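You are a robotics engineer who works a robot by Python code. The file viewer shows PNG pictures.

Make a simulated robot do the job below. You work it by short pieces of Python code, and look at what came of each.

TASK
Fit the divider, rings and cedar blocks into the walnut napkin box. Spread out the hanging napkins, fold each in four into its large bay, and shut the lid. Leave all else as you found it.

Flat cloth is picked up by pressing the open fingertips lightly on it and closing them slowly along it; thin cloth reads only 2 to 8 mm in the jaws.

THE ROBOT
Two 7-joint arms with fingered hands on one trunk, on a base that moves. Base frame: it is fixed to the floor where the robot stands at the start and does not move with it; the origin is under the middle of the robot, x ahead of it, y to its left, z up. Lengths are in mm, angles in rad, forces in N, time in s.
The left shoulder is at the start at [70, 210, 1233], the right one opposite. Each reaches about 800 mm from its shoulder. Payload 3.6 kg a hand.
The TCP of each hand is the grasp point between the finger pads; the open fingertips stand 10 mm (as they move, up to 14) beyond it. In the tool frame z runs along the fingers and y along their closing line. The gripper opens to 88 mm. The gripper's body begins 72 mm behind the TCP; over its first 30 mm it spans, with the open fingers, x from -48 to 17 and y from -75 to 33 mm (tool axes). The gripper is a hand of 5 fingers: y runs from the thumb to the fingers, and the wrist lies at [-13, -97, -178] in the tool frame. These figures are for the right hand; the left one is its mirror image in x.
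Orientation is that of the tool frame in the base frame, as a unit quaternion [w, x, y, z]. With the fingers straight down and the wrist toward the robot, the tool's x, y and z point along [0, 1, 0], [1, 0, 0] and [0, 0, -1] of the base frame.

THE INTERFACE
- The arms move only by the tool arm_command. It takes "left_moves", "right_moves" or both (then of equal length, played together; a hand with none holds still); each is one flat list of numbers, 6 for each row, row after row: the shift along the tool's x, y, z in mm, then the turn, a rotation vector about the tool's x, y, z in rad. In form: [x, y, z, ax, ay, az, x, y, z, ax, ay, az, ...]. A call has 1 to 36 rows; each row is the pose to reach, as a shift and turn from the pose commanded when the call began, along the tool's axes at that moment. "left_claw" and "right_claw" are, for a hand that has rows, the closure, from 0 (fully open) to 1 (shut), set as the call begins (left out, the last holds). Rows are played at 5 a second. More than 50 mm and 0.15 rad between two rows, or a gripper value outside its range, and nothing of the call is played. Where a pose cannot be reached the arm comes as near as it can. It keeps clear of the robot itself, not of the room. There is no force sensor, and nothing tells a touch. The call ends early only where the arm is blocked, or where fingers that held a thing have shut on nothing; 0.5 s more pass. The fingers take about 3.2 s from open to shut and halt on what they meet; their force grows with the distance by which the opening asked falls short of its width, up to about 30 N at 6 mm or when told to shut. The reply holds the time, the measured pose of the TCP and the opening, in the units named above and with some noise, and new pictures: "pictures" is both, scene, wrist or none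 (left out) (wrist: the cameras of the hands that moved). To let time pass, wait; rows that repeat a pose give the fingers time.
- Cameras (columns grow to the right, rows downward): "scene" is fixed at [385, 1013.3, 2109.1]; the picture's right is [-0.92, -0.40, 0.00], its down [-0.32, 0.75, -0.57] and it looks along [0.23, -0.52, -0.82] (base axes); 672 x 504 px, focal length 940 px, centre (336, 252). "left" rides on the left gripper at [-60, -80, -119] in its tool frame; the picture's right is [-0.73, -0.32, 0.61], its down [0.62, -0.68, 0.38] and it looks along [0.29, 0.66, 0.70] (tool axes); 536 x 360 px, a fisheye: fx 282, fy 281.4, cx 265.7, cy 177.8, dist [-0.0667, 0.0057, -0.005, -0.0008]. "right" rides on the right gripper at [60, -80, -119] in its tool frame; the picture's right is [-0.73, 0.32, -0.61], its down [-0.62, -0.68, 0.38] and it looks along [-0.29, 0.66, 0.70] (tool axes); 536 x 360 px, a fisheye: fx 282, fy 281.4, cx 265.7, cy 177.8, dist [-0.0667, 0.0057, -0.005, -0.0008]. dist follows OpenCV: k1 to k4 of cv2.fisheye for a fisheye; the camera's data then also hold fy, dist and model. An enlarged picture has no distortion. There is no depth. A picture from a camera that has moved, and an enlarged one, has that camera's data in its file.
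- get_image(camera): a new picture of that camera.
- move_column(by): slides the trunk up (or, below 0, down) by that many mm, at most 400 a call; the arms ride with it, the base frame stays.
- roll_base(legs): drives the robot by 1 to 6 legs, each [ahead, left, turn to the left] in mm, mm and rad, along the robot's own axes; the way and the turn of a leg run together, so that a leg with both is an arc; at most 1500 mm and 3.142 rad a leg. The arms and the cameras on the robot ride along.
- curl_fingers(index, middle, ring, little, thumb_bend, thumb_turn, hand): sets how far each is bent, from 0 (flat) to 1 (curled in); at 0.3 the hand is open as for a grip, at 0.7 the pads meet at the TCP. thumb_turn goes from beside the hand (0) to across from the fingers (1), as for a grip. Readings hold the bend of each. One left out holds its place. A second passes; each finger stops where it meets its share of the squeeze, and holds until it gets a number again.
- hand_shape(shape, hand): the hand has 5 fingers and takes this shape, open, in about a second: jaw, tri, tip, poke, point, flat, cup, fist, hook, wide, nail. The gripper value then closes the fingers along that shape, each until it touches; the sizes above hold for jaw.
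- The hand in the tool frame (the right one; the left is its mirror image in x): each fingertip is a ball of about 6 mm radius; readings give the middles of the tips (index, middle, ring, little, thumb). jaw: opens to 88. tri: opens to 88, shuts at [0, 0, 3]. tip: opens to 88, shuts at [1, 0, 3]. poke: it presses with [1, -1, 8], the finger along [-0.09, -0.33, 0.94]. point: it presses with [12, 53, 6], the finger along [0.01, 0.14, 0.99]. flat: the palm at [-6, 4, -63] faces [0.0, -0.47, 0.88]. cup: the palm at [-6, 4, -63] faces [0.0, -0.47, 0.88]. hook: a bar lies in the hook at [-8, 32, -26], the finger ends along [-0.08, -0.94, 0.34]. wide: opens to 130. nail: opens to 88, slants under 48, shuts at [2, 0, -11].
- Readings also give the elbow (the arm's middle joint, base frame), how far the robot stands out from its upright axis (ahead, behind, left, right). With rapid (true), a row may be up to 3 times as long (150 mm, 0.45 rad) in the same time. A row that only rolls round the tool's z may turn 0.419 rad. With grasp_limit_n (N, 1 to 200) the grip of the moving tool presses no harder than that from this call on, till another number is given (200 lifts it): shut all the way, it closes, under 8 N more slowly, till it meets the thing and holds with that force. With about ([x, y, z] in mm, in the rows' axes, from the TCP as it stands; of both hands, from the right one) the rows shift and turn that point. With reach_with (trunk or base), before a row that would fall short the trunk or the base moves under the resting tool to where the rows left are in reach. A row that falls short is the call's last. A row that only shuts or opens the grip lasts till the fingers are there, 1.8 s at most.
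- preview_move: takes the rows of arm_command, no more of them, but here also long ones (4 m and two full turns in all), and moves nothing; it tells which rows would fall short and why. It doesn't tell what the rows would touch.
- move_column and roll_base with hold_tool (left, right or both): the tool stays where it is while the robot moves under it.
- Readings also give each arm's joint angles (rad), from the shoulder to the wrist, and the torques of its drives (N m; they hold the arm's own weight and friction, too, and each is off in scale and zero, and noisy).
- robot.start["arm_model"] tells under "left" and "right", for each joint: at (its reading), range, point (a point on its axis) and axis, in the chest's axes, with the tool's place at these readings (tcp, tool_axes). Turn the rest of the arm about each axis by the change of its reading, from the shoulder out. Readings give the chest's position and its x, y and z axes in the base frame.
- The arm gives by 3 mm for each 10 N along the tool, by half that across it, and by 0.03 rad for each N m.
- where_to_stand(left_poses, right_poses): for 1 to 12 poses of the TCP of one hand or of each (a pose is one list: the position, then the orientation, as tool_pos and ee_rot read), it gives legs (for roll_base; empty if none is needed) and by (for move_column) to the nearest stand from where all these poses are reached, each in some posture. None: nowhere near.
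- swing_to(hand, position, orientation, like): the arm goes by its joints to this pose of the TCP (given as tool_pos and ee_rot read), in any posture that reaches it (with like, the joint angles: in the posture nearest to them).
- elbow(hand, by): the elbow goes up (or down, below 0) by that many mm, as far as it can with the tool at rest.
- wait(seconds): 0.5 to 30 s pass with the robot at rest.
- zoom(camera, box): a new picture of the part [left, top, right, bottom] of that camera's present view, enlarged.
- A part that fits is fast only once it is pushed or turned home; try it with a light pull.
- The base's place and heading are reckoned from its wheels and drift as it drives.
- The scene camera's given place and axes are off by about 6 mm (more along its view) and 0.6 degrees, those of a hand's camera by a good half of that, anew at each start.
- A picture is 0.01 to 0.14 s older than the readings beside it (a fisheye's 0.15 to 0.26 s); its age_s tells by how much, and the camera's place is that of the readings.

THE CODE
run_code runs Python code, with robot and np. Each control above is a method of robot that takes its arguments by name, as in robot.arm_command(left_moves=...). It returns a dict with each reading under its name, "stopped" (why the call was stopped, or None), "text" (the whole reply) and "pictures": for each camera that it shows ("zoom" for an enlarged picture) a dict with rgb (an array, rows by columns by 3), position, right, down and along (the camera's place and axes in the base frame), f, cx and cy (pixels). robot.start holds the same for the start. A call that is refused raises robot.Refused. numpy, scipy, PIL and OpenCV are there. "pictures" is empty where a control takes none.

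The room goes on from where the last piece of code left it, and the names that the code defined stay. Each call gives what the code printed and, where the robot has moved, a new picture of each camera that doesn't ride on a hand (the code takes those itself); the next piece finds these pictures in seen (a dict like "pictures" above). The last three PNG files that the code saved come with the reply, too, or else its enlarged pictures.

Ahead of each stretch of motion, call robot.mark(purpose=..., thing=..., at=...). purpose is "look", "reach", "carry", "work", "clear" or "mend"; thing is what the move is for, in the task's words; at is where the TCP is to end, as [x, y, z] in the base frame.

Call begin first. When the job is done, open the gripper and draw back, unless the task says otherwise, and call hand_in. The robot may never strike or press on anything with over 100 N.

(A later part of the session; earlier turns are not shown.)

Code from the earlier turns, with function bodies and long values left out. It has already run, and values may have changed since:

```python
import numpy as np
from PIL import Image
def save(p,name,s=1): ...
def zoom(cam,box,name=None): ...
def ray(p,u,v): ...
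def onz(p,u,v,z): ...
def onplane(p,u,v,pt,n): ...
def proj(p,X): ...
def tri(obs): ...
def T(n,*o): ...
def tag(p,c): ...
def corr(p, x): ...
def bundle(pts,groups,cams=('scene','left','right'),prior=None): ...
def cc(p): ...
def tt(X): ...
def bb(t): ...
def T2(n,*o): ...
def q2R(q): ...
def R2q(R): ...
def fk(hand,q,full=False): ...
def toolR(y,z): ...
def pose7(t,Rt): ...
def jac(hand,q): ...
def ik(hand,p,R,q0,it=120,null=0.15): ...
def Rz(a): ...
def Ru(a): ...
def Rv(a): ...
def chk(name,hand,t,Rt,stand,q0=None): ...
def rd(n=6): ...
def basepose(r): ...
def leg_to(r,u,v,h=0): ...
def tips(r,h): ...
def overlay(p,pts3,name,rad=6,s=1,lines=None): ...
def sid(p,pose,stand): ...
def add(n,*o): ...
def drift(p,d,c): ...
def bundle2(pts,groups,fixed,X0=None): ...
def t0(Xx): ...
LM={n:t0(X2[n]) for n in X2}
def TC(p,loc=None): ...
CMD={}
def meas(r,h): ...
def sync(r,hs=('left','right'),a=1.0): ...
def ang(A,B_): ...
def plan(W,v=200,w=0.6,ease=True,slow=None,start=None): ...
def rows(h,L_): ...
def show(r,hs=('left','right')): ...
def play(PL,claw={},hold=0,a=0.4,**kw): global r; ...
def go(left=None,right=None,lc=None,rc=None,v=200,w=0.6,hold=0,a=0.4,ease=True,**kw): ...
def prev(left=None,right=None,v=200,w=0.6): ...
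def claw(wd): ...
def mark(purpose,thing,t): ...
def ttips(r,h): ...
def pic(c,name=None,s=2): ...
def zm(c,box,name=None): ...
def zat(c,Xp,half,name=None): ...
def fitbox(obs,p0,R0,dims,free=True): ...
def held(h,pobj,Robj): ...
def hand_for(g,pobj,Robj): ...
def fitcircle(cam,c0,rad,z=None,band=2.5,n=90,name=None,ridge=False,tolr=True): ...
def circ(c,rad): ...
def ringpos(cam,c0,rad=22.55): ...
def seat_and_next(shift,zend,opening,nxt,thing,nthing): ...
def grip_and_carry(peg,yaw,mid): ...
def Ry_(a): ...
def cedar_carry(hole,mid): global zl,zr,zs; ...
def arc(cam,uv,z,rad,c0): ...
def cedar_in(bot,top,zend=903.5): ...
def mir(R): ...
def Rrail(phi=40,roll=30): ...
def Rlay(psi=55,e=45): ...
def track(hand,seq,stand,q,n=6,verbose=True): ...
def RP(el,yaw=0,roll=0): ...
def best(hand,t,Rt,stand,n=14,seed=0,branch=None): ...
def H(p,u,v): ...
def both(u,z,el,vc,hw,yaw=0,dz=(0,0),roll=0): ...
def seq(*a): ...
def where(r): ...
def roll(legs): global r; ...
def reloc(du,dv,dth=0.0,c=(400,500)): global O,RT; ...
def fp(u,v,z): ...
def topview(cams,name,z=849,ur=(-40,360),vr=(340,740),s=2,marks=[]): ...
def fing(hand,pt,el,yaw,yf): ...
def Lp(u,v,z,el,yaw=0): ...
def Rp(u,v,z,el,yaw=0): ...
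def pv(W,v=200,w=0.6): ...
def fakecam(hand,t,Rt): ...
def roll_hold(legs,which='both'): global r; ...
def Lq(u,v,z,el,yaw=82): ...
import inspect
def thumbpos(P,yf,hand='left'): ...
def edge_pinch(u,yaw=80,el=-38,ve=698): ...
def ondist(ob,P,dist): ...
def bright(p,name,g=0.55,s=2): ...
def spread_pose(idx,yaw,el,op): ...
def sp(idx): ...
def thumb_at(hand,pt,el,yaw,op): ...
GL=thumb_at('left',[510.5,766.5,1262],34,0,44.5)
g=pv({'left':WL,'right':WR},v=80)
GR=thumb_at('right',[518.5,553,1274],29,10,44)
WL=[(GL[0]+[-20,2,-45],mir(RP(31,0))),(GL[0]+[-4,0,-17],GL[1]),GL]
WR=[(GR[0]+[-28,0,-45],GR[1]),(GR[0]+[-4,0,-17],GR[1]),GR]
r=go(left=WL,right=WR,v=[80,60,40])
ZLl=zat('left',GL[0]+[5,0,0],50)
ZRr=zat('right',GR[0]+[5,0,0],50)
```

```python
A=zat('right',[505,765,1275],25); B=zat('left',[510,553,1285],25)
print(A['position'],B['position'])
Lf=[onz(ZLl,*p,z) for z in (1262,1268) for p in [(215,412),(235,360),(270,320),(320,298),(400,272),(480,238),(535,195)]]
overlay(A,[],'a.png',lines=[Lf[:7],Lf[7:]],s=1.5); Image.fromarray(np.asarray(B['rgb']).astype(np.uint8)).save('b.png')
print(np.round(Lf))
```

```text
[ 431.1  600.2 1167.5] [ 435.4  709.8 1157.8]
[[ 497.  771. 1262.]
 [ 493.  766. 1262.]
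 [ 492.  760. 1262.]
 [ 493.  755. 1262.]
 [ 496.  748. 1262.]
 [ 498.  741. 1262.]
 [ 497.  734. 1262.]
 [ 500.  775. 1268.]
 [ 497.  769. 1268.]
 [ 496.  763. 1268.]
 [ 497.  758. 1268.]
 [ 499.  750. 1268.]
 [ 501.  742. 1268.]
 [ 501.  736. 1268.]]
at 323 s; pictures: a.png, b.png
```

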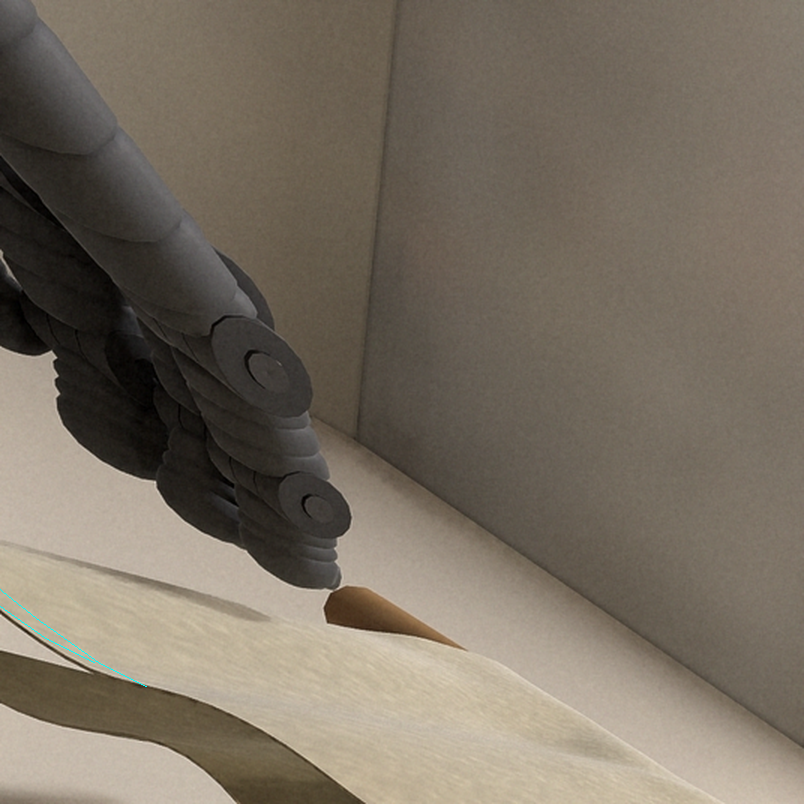

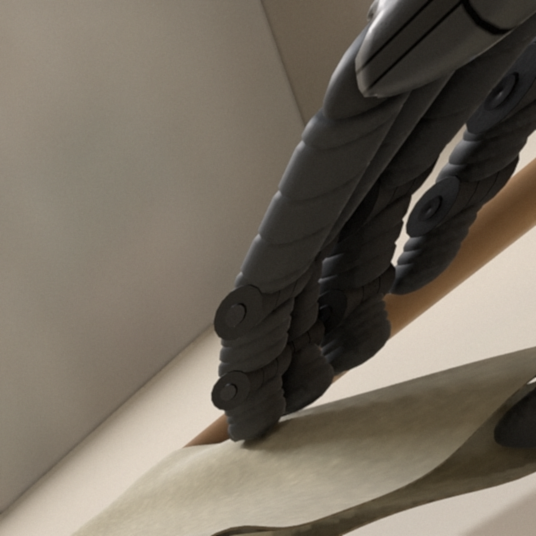

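```python
pl=(CMD['left'][0]+[0,0,1],CMD['left'][1]); pr=(CMD['right'][0]+[-3,0,1],CMD['right'][1])
r=play({'left':[pl]*9,'right':[pr]*9},{'left':1.0,'right':1.0},grasp_limit_n=10)
print(r['left_fingertips'],r['right_fingertips'])
ZLl=zat('left',GL[0]+[5,0,0],60); ZRr=zat('right',GR[0]+[5,0,0],60)
Image.fromarray(np.hstack([ZLl['rgb'],ZRr['rgb']]).astype(np.uint8)).save('m.png')
```

```text
t 326.3 stopped: None chest z 1233.8
  left [ 493.1  766.5 1286.4] off [ 0.6 -0.1  0.1] [-0.1  0.   0.1] w 0.0 q [1.13, 0.38, -0.99, 0.85, -2.02, -1.25, 2.79]
  right [ 499.8  549.3 1299.3] off [-0.9 -1.3  0.3] [-0.1  0.1  0.3] w 0.0 q [1.27, -0.03, -1.2, 0.62, -1.87, -1.23, 2.69]
[[-2.0, 2.2, 2.5], [8.1, 1.2, 4.2], [23.3, -0.6, 0.3], [34.8, -0.2, -9.7], [0.9, -6.5, 2.8]] [[2.8, 5.2, 4.3], [-8.8, 1.6, 4.0], [-23.0, -1.4, 1.1], [-35.3, -0.3, -9.9], [-1.5, -3.5, 3.0]]
at 327 s; pictures: scene, m.png
```

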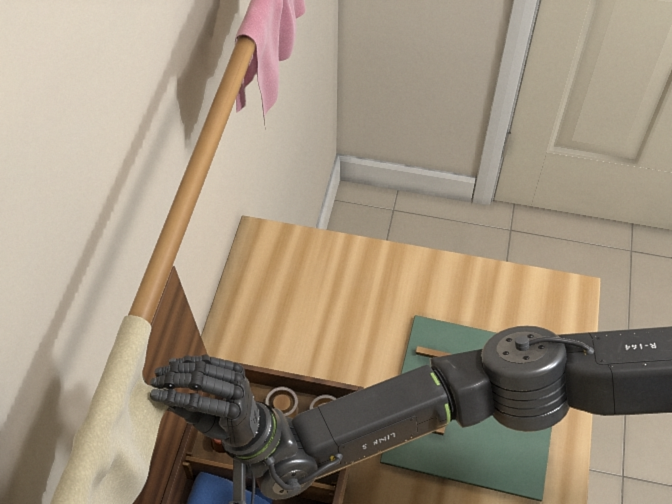

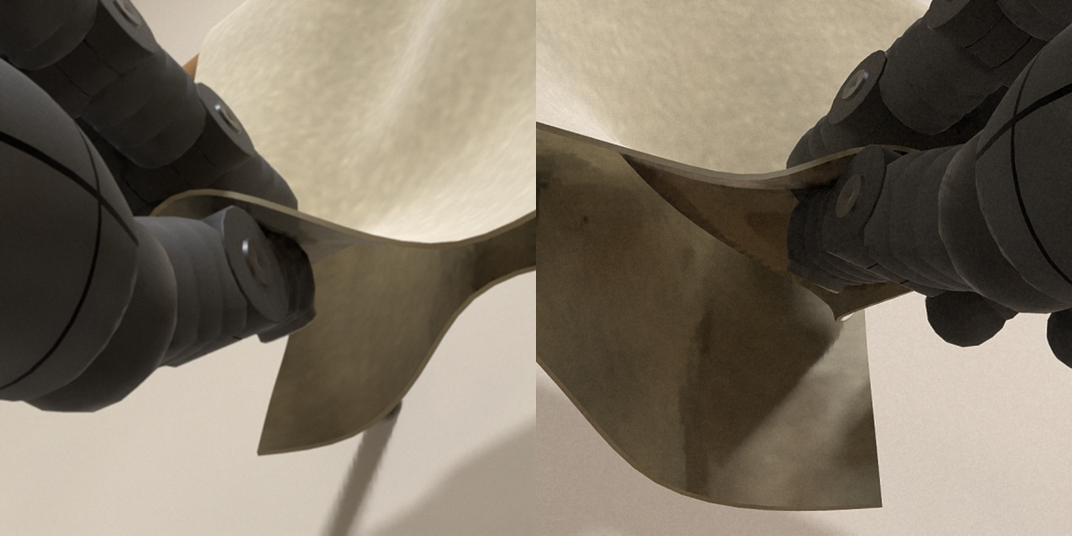

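```python
VC=545; hw=110
A1=[(Lq(455,767,1305,22,2),Rp(460,549,1313,19,9)),both(390,1330,5,658,109,6)]
def after(du): return [both(272+du,1312,-8,648,109.5,8),both(272+du,1245,-28,600,hw,12),both(295+du,1135,-52,VC,hw,12)]
def lay(du): return [both(285+du,1095,-55,VC,hw,12),both(165+du,975,-68,VC,hw,20),both(55+du,868,-80,VC,hw,25),both(45+du,863,-80,VC,hw,25)]
print(pv(seq(*(A1+after(99))),v=150))
print(pv(seq(*(A1+after(99)+lay(99))),v=150))
```

```text
(16, ['every row is in reach'])
(29, ['every row is in reach'])
at 327 s; pictures: scene
```

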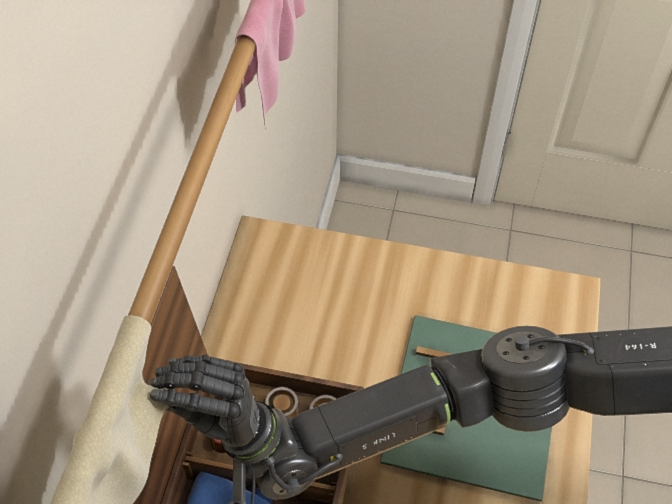

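```python
mark('carry','cream napkin',[295,VC,1135])
r=go(**seq(*A1),v=120,w=0.5)
if not r['stopped']:
    roll([leg_to(r,-330,549)])
    Lc=pic('left'); Rc=pic('right')
    Image.fromarray(np.hstack([Lc['rgb'],Rc['rgb']]).astype(np.uint8)).save('m0.png')
    r=go(**seq(*after(0)),v=130,w=0.5)
    Lc=pic('left','l.png'); Rc=pic('right','r.png')
```

```text
t 329.6 stopped: None chest z 1233.8
  left [ 389.4  767.2 1330. ] off [-0.6  0.2 -0. ] [ 0.1 -0.1 -0. ] w 0.0 q [0.83, 0.83, -0.65, 1.96, -1.0, -0.65, 1.79]
  right [ 389.3  548.7 1330.7] off [-0.7 -0.3  0.7] [-0.1  0.  -0.1] w 0.0 q [0.99, 0.25, -0.92, 1.79, -1.07, -0.89, 1.41]
t 331.5 stopped: None chest z 1233.8
  left [ 290.3  766.3 1329.2] off [ 0.9 -4.4 -0.8] [-0.   0.1 -0.1] w 0.0 q [0.83, 0.83, -0.65, 1.96, -1.0, -0.65, 1.8]
  right [ 289.4  547.9 1330. ] off [ 0.5 -4.5 -0.3] [-0.   0.  -0.2] w 0.0 q [0.99, 0.25, -0.92, 1.79, -1.07, -0.89, 1.41]
base (array([-331.5,  553.3]), np.float64(0.12746020552895995))
t 336.1 stopped: None chest z 1234.0
  left [ 294.3  653.1 1134.9] off [-0.7 -1.9 -0.1] [-0.  -0.   0.2] w 0.0 q [1.16, 0.75, -1.13, 1.98, 0.25, -1.05, 1.1]
  right [ 293.8  433.5 1134.9] off [-1.2 -1.5 -0.1] [-0.1 -0.  -0.1] w 0.0 q [0.96, 0.69, -0.87, 1.99, 0.26, -1.08, 0.89]
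at 336 s; pictures: scene, m0.png, l.png, r.png
```

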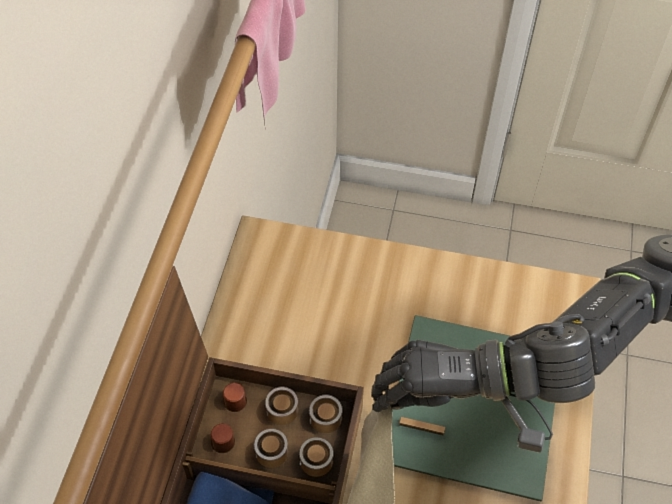

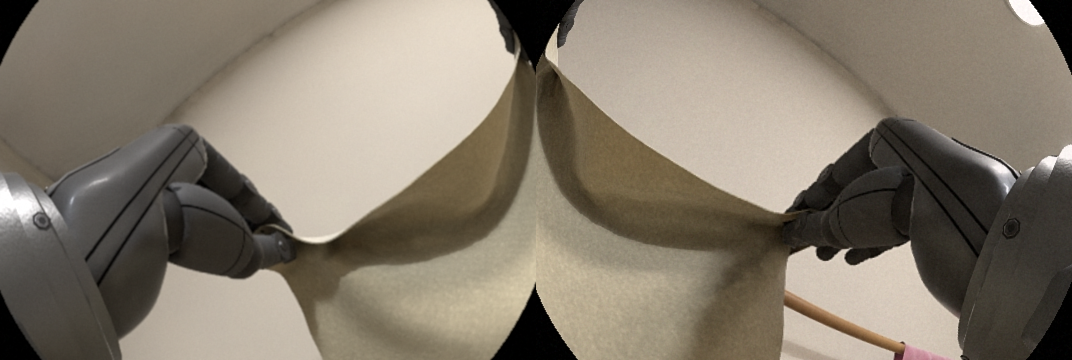

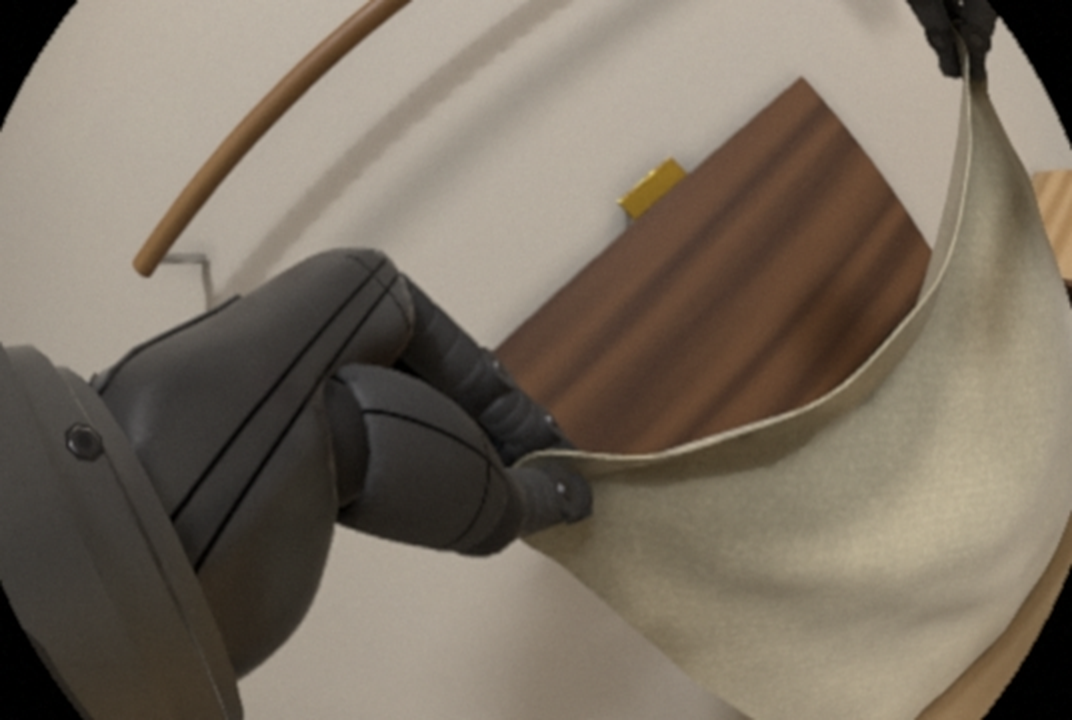

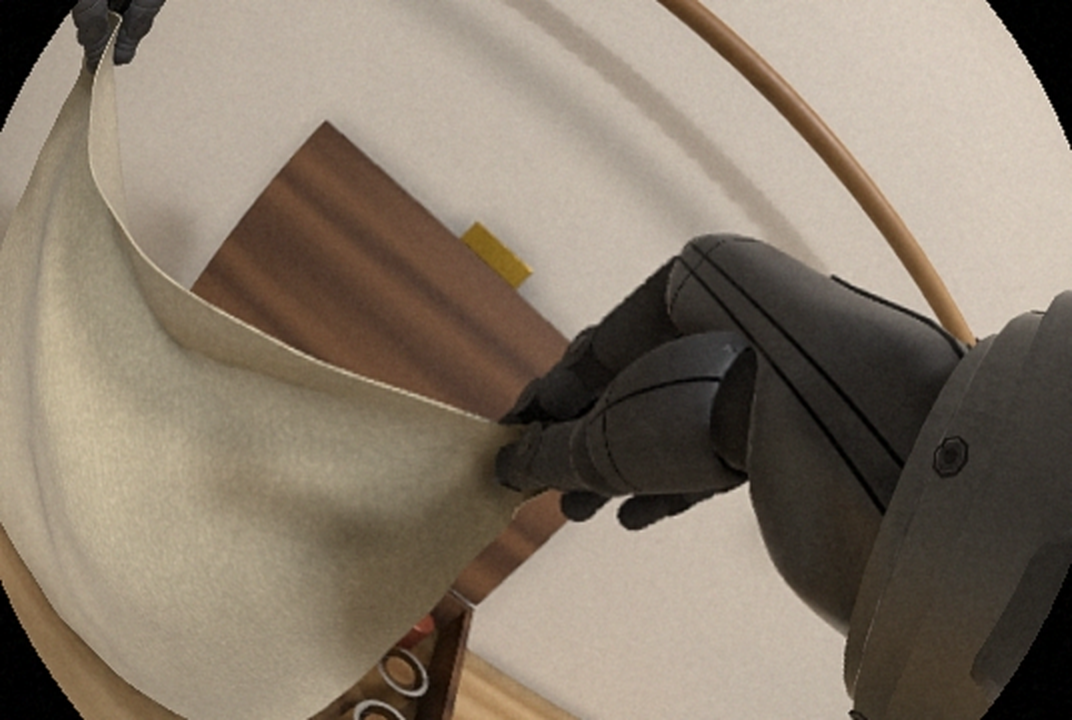

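```python
sync(r)
print(LM)
print('tab L',tri([H(Lc,617,203),H(Rc,477,222)]),'tab R',tri([H(Lc,672,158),H(Rc,532,270)]))
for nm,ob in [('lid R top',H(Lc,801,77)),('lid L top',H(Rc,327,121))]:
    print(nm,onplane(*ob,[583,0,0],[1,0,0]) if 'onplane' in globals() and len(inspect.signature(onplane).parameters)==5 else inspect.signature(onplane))
print('box far-right',onz(*H(Rc,475,606),919))
S=pic('scene')
```

```text
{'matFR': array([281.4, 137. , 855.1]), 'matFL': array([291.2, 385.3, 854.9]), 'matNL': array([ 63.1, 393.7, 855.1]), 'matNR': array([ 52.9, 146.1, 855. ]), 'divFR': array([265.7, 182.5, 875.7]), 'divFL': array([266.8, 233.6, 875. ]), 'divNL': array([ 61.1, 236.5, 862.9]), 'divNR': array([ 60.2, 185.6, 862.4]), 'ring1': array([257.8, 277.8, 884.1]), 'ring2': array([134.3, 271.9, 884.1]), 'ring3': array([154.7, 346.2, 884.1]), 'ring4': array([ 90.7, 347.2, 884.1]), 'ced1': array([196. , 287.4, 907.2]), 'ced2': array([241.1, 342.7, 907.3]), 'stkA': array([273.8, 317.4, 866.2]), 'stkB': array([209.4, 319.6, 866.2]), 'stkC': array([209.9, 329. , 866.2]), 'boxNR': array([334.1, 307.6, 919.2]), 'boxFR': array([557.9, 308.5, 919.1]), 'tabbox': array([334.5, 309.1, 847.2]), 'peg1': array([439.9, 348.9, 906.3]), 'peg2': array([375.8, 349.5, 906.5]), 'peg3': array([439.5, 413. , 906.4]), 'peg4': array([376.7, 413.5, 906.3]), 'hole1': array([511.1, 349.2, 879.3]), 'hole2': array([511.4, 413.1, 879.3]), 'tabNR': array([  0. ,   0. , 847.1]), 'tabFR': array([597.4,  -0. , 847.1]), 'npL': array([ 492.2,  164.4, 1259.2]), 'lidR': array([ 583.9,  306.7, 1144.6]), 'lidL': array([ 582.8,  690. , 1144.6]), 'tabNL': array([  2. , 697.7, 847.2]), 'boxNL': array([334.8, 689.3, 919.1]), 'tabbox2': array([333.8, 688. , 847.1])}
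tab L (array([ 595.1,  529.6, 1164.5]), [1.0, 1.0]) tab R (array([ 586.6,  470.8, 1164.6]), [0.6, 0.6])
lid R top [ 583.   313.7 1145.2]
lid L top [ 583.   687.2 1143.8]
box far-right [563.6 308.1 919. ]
at 336 s; pictures: none, as the robot has not moved
```

```python
reloc(6,1); hw=113
mark('work','cream napkin',[45,VC,863])
Wn=[both(285,1095,-55,VC,hw,12),both(165,975,-68,VC,hw,20),both(55,868,-80,VC,hw,25),both(42,863,-80,VC,hw,25)]
r=go(**seq(*Wn),v=[90,130,120,50],w=0.5)
Lc=pic('left','l.png'); Rc=pic('right','r.png')
topview([Lc,Rc],'tv.png',z=848,ur=(-30,340),vr=(360,730),s=1.6)
```

```text
t 340.5 stopped: None chest z 1233.1
  left [ 42.3 659.6 863.3] off [0.3 1.6 0.3] [ 0.1 -0.1 -0.4] w 0.0 q [0.62, 0.99, -1.43, 2.32, -0.0, -1.01, 1.18]
  right [ 42.2 432.3 863.4] off [0.2 0.3 0.4] [-0. -0. -0.] w 0.0 q [0.36, 0.96, -1.13, 2.33, 0.04, -1.0, 0.99]
at 341 s; pictures: scene, l.png, r.png, tv.png
```

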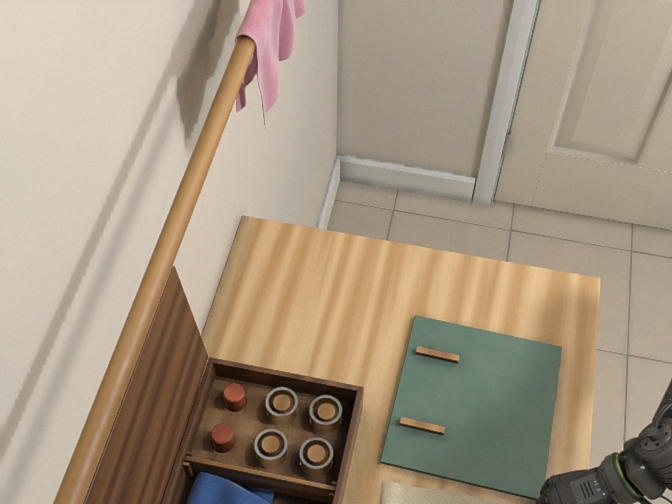

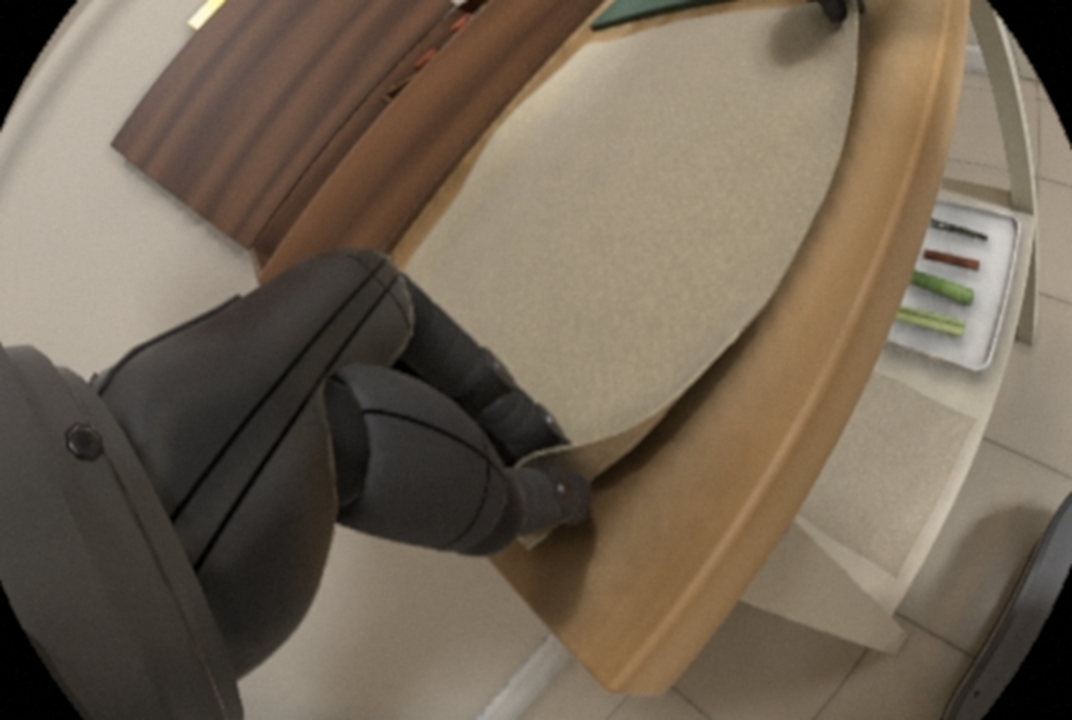

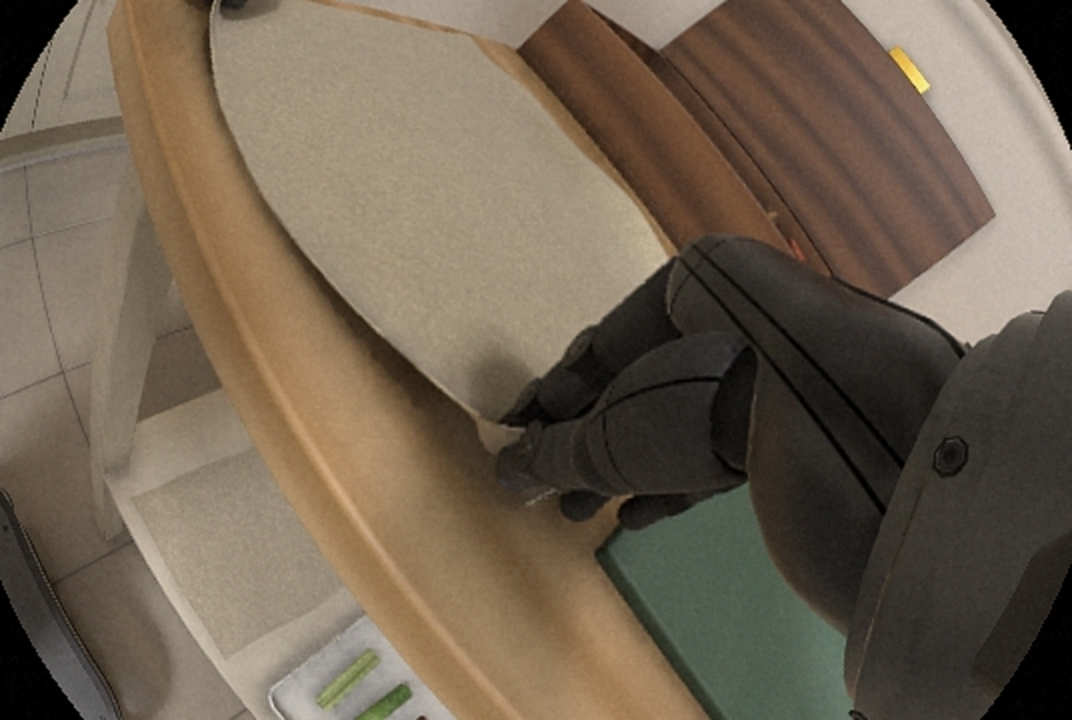

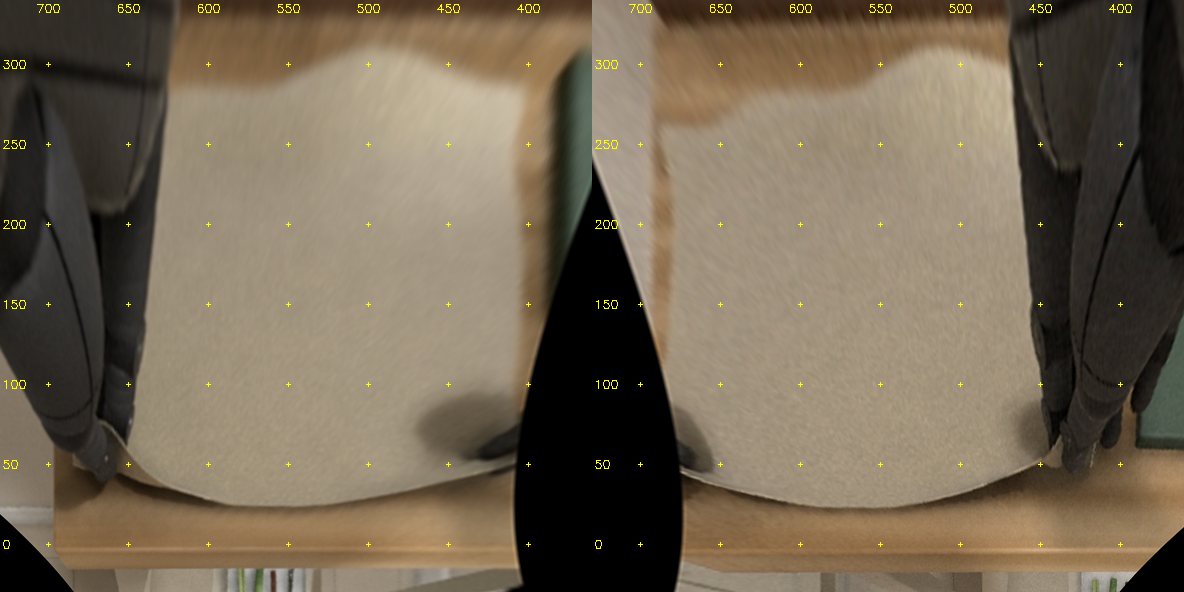

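```python
mark('clear','cream napkin',[5,VC,905])
Wn=[both(41,864,-80,VC,hw,25),both(32,867,-80,VC,hw+3,25),both(12,880,-76,VC,hw+6,25),both(2,912,-70,VC,hw+8,25)]
r=go(**seq(*Wn),lc=claw(59),rc=claw(59),v=[2.5,25,45,70],w=0.5)
Lc=pic('left','l.png'); Rc=pic('right','r.png')
topview([Lc,Rc],'tv.png',z=848,ur=(-30,340),vr=(360,730),s=1.8)
```

```text
t 344.2 stopped: None chest z 1233.1
  left [  5.2 666.2 900.1] off [  3.2   0.2 -11.9] [1.  1.8 0.1] w 60.3 q [0.48, 1.11, -1.41, 2.51, -0.28, -1.04, 1.29]
  right [  5.1 424.8 900.2] off [  3.1   0.8 -11.8] [-0.5  1.8 -0.1] w 59.8 q [0.19, 1.09, -1.09, 2.51, -0.23, -0.97, 1.14]
at 344 s; pictures: scene, l.png, r.png, tv.png
```

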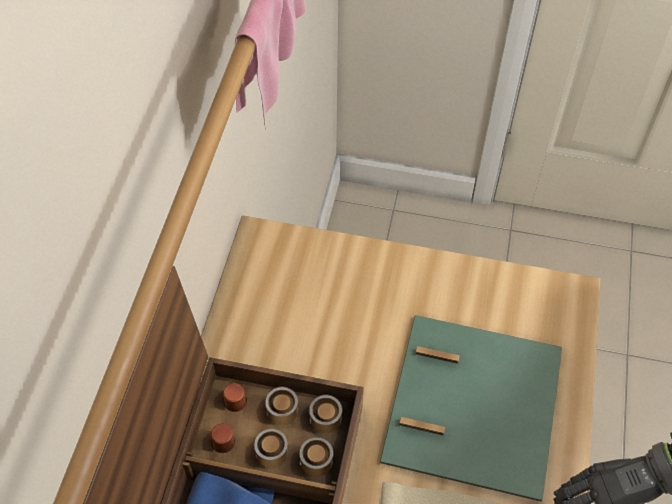

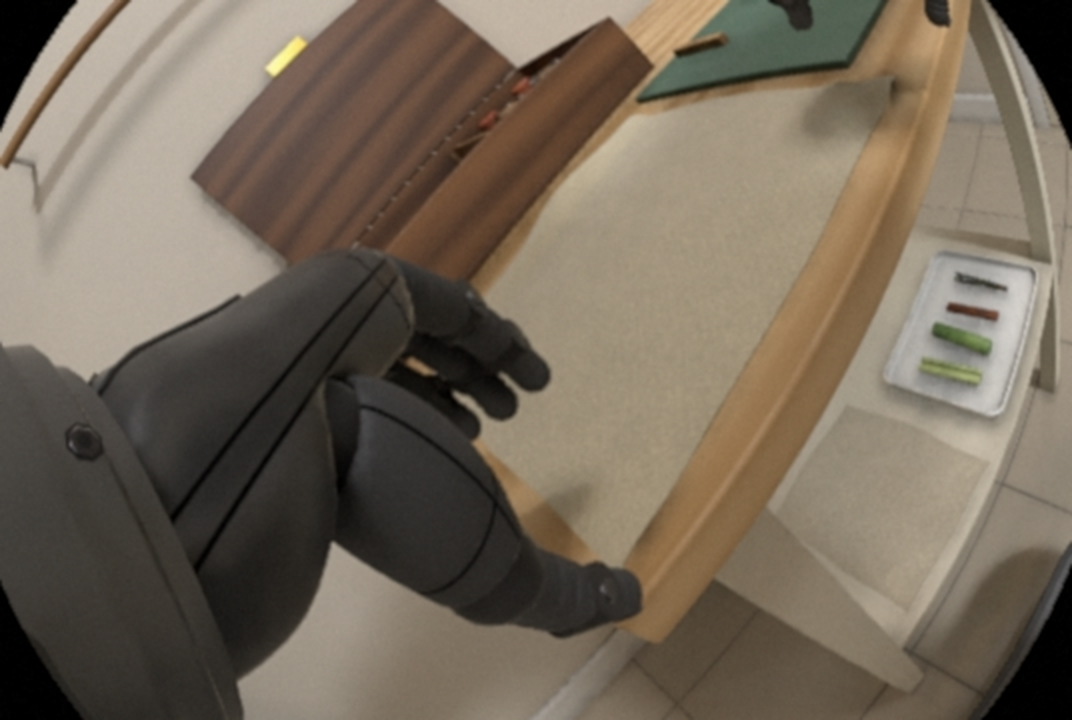

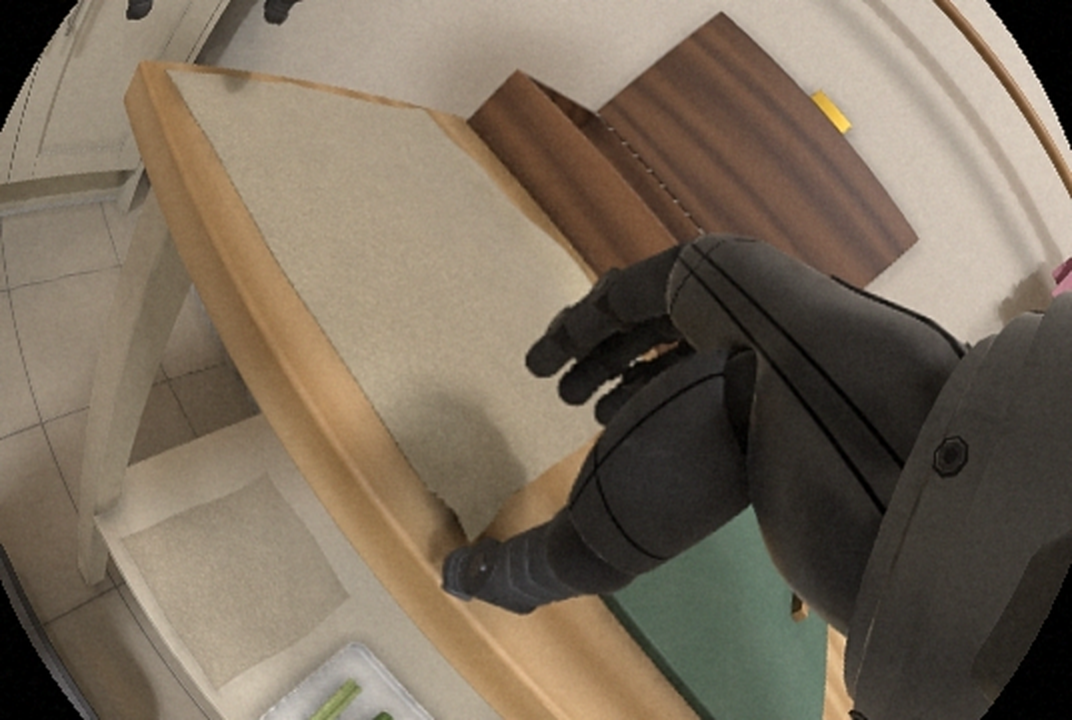

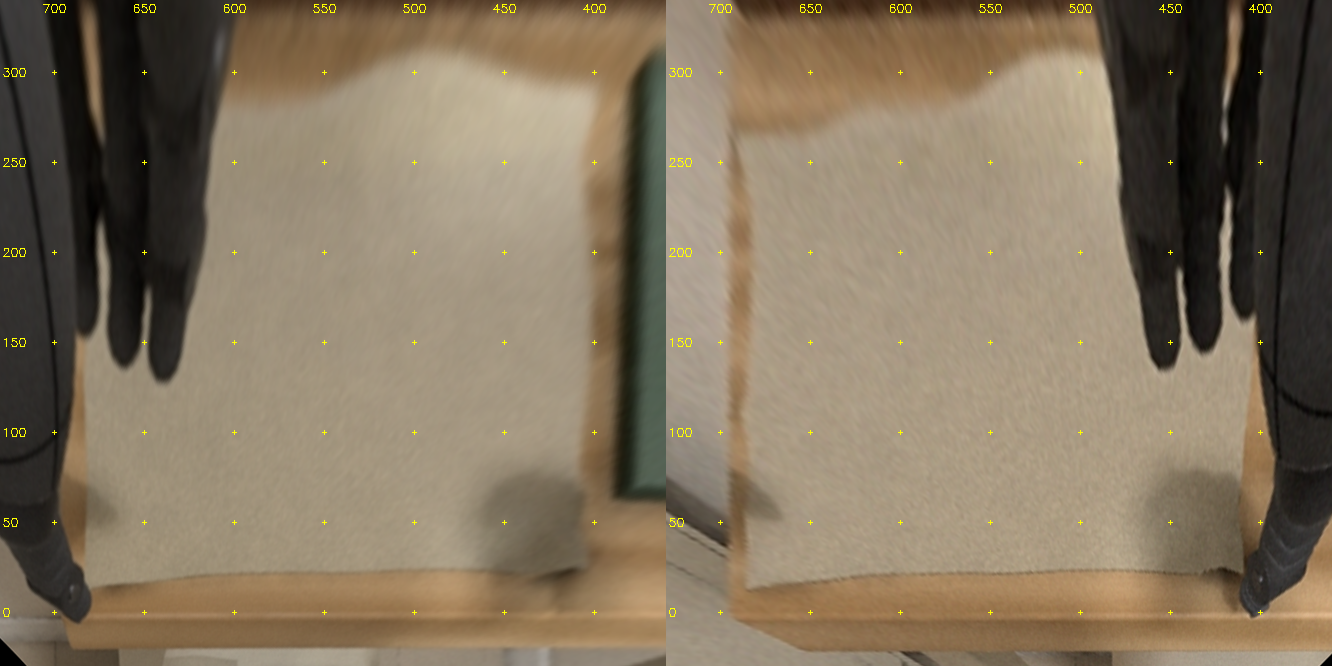

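```python
sync(r)
def fpair(ul,vl,ur,vr,z,el,op,yaw=25): return fing('left',[ul,vl,z],el,yaw,op/2+6),fing('right',[ur,vr,z],el,yaw,op/2+6)
Wp=[fpair(48,655,57,438,875,-72,68),fpair(48,655,57,438,858,-71,68),fpair(48,655,57,438,853.3,-70,68)]
Wd=[fpair(40,655,47,438,853.3,-66,68),fpair(22,655,25,438,853.3,-48,68),fpair(9,655,9,438,853.3,-32,68)]
for P in Wp+Wd: print(np.round(P[0][0]),np.round(thumbpos(P[0],40)),np.round(P[1][0]),np.round(thumbpos(P[1],40)))
print(pv(seq(*(Wp+Wd)),v=60))
```

```text
[ 12. 670. 865.] [-23. 686. 850.] [ 21. 423. 865.] [-14. 407. 850.]
[ 12. 670. 848.] [-22. 686. 832.] [ 21. 423. 848.] [-13. 407. 832.]
[ 12. 670. 842.] [-22. 685. 826.] [ 21. 423. 842.] [-13. 408. 826.]
[  5. 669. 840.] [-28. 684. 820.] [ 12. 424. 840.] [-21. 409. 820.]
[ -8. 667. 829.] [-33. 679. 799.] [ -5. 426. 829.] [-30. 414. 799.]
[-13. 663. 821.] [-31. 671. 785.] [-13. 430. 821.] [-31. 422. 785.]
(14, ['every row is in reach'])
at 344 s; pictures: scene
```

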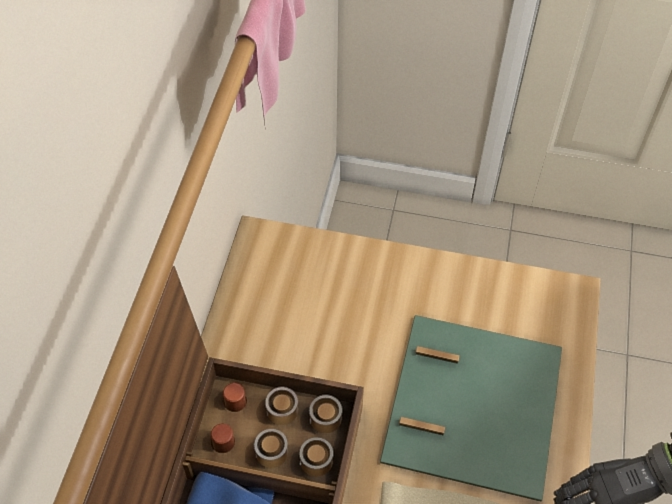

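```python
import time
robot.wait(seconds=1.0)
mark('reach','cream napkin',[-12,VC,855])
r=go(**seq(*Wp),lc=claw(68),rc=claw(68),v=[70,45,20],w=0.5,a=0)
print(ttips(r,'left')[[0,1,4]],ttips(r,'right')[[0,1,4]])
if not r['stopped']:
    r=go(**seq(*Wd),v=50,w=0.45,a=0)
    print(ttips(r,'left')[[0,1,4]],ttips(r,'right')[[0,1,4]])
Lc=pic('left','l.png'); Rc=pic('right','r.png'); S=zm('scene',[360,440,600,504],'s.png')
```

```text
t 347.6 stopped: None chest z 1234.0
  left [ 11.  669.  843.7] off [-1.1 -0.5  1.3] [-0.2 -0.3 -0.4] w 69.3 q [0.4, 1.06, -1.45, 2.31, -0.51, -0.88, 1.43]
  right [ 20.6 423.5 843.9] off [-0.6 -0.   1.5] [ 0.  -0.3 -0.1] w 68.2 q [0.14, 1.02, -1.12, 2.29, -0.42, -0.8, 1.24]
[[ 43.3 647.4 855.2]
 [ 50.7 660.2 854.7]
 [-23.  685.2 826.6]] [[ 53.1 444.5 854. ]
 [ 60.5 432.5 855.7]
 [-13.6 407.6 826.7]]
t 350.5 stopped: None chest z 1234.0
  left [-14.8 663.2 822.6] off [-1.4 -0.   1.6] [-0.4 -0.4 -0.2] w 69.7 q [0.09, 0.89, -1.46, 1.84, -1.83, -1.12, 2.31]
  right [-14.3 430.2 822. ] off [-0.9  0.4  1. ] [-0.1 -0.   0.2] w 68.0 q [-0.18, 0.85, -1.09, 1.85, -2.0, -0.93, 2.39]
[[  3.7 648.3 855.4]
 [ 11.8 660.9 854.3]
 [-32.  671.3 785.9]] [[  5.3 445.4 853.5]
 [ 10.9 431.9 853.6]
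 [-31.7 422.  785.3]]
at 351 s; pictures: scene, l.png, r.png, s.png
```

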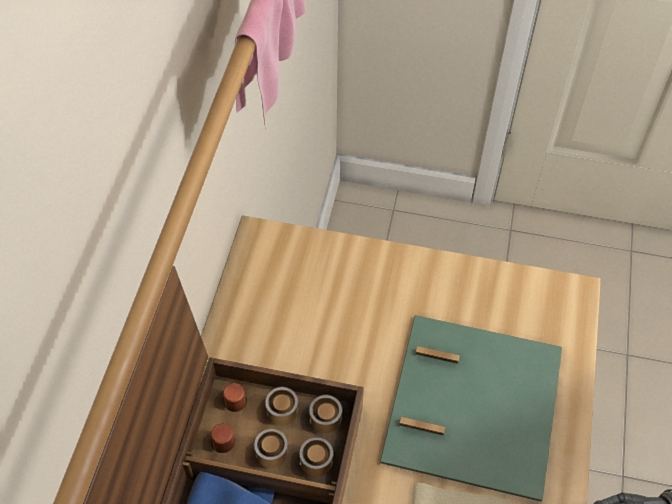

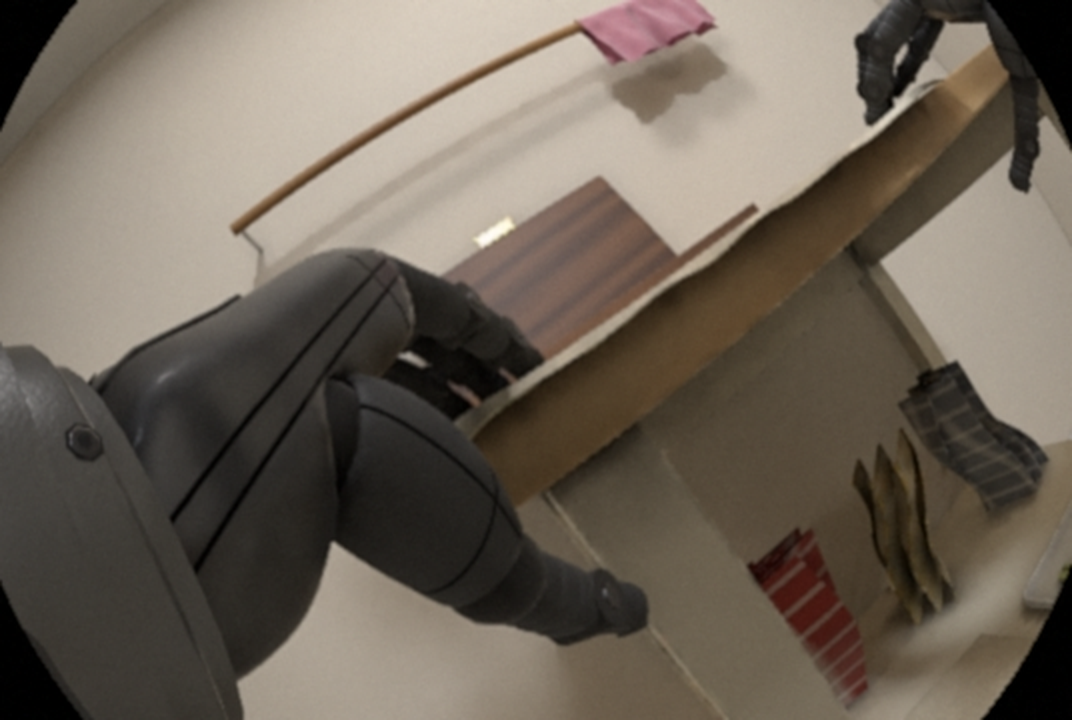

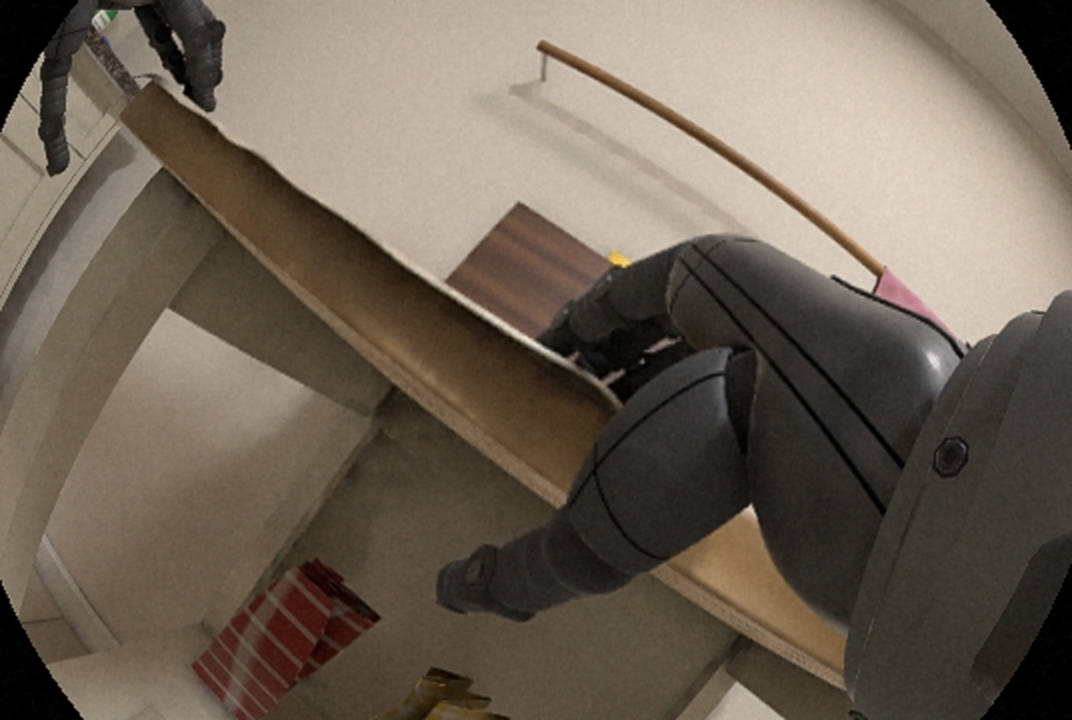

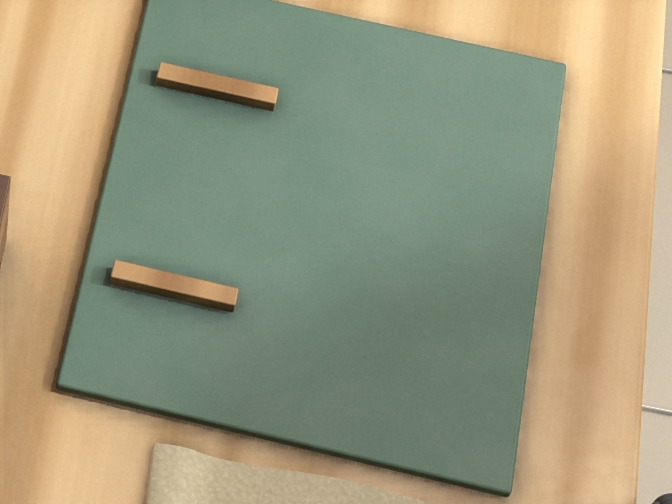

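```python
print('far right corner',onz(S,155,445,849))
def front_pinch(vl,vr,op0,yaw=25,el=-32,ue=-1,zc=849.5):
    "rows for both hands: thumbs come up along the table face while the hands close"
    out={'left':[],'right':[]}; n=int(np.ceil(op0/27.5/0.2))+1
    for i in range(1,n+1):
        op=max(1.5,op0-27.5*(0.2*i+0.3)); s=1-op/op0
        for h,vv in (('left',vl),('right',vr)):
            R_=RP(el,yaw); R_=mir(R_) if h=='left' else R_
            th=R_@np.array([0,-op/2-7,2.5]); fi=R_@np.array([0,op/2+6,3.])
            zf=zc+11.5+3*np.sin(np.pi*s)       # fingers stay just over the cloth
            ut=ue-8.5-max(0,op-22)*0.42
            out[h].append((np.array([ut-th[0],vv,zf-fi[2]]),R_))
    return out
r=play({h:[(CMD[h][0]+[0,0,6],CMD[h][1])] for h in CMD},a=0)
PLp=front_pinch(662,431,68)
print([np.round(p[0]).tolist() for p in PLp['left']])
r=play(PLp,{'left':1.0,'right':1.0},grasp_limit_n=10,a=0)
print(r['left_fingertips'],r['right_fingertips'])
A=zat('left',CMD['left'][0],60); B=zat('right',CMD['right'][0],60)
Image.fromarray(np.hstack([A['rgb'],B['rgb']]).astype(np.uint8)).save('m.png')
```

```text
far right corner [237.6 403.6 849. ]
t 352.1 stopped: None chest z 1233.7
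  left [-13.8 663.2 826.3] off [-0.4 -0.1 -0.7] [-0.1 -0.1 -0.1] w 69.1 q [0.12, 0.91, -1.48, 1.87, -1.8, -1.13, 2.3]
  right [-13.1 429.3 827.1] off [ 0.3 -0.5  0.1] [-0.1  0.1  0.1] w 68.9 q [-0.19, 0.86, -1.08, 1.87, -1.99, -0.92, 2.38]
[[-9.0, 662.0, 836.0], [-8.0, 662.0, 839.0], [-7.0, 662.0, 842.0], [-6.0, 662.0, 844.0], [-5.0, 662.0, 847.0], [-4.0, 662.0, 849.0], [-3.0, 662.0, 851.0], [-4.0, 662.0, 853.0], [-6.0, 662.0, 855.0], [-7.0, 662.0, 856.0], [-8.0, 662.0, 857.0], [-8.0, 662.0, 857.0], [-8.0, 662.0, 857.0], [-8.0, 662.0, 857.0]]
t 355.4 stopped: None chest z 1233.8
  left [ -8.9 662.4 857.4] off [-1.2  0.4  0.3] [-0.2 -0.3 -0.2] w 0.0 q [0.12, 0.96, -1.46, 1.99, -1.75, -1.09, 2.22]
  right [ -8.9 431.  856.9] off [-1.2  0.  -0.2] [-0.1  0.1  0.1] w 0.0 q [-0.21, 0.9, -1.04, 2.0, -1.91, -0.87, 2.29]
[[-5.3, 2.8, 4.2], [9.1, -0.2, 4.7], [23.3, -1.7, -0.7], [36.0, 0.5, -9.9], [0.0, -9.2, 3.5]] [[4.5, 1.9, 4.2], [-10.0, 1.1, 4.8], [-24.0, -1.4, 0.1], [-35.6, -0.1, -10.5], [-0.1, -7.4, 4.5]]
at 356 s; pictures: scene, m.png
```

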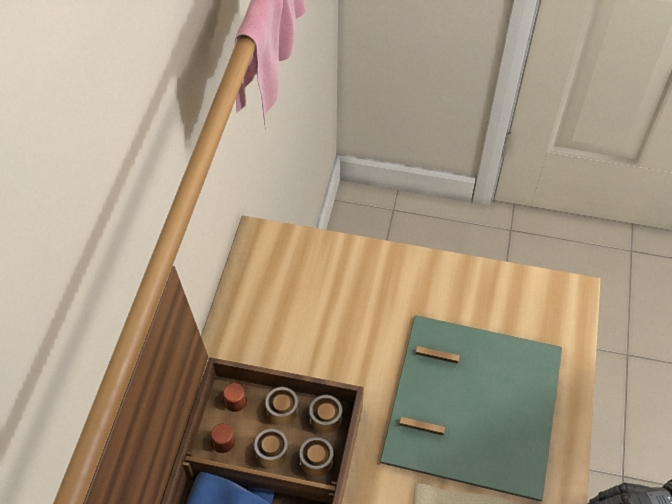

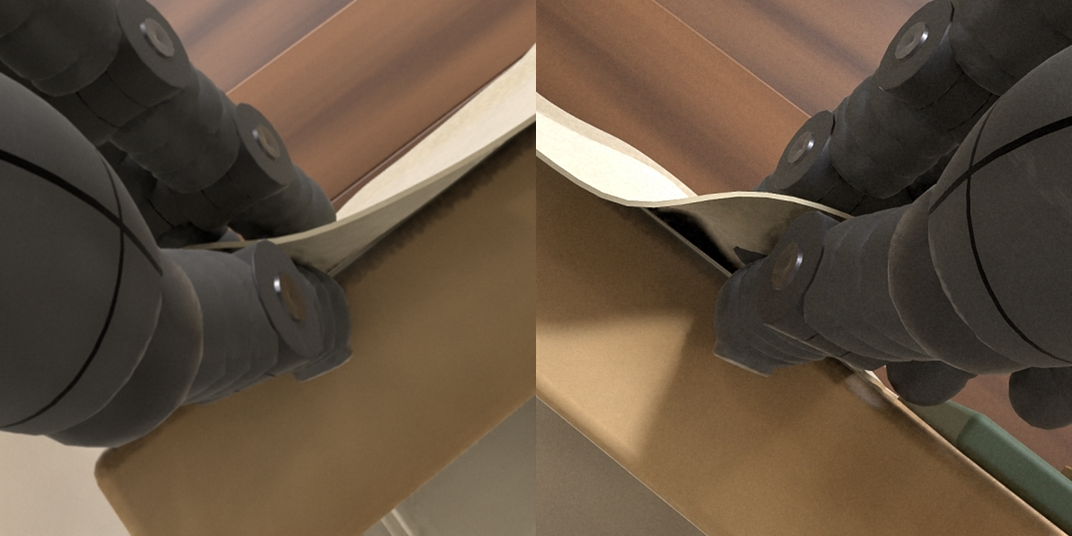

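```python
def pr2(ul,vl,ur,vr,z,el,yaw=25): return Lq(ul,vl,z,el,yaw),Rp(ur,vr,z,el,yaw)
F1=[pr2(-4,662,-4,431,878,-37),pr2(45,662,46,430,918,-48),pr2(115,663,118,429,936,-62)]
F2=[pr2(180,663,185,427,902,-80),pr2(208,664,214,426,866,-88)]
print(pv(seq(*(F1+F2)),v=100,w=0.5))
mark('work','cream napkin',[211,545,866])
r=go(**seq(*F1),v=[60,90,100],w=0.45)
Lc=pic('left','l.png'); Rc=pic('right','r.png'); S=zm('scene',[360,440,600,504])
topview([Lc,Rc],'tv.png',z=848,ur=(30,340),vr=(360,730),s=1.8)
```

```text
(17, ['every row is in reach'])
t 358.7 stopped: None chest z 1233.4
  left [115.4 663.  935.7] off [ 0.4 -0.  -0.3] [-0.  -0.4 -0.1] w 0.0 q [0.68, 1.05, -1.32, 2.3, -0.2, -0.83, 1.32]
  right [118.4 428.9 935.6] off [ 0.4 -0.1 -0.4] [-0.1 -0.4 -0.1] w 0.0 q [0.4, 0.99, -1.01, 2.29, -0.11, -0.79, 1.1]
at 359 s; pictures: scene, l.png, r.png, tv.png
```

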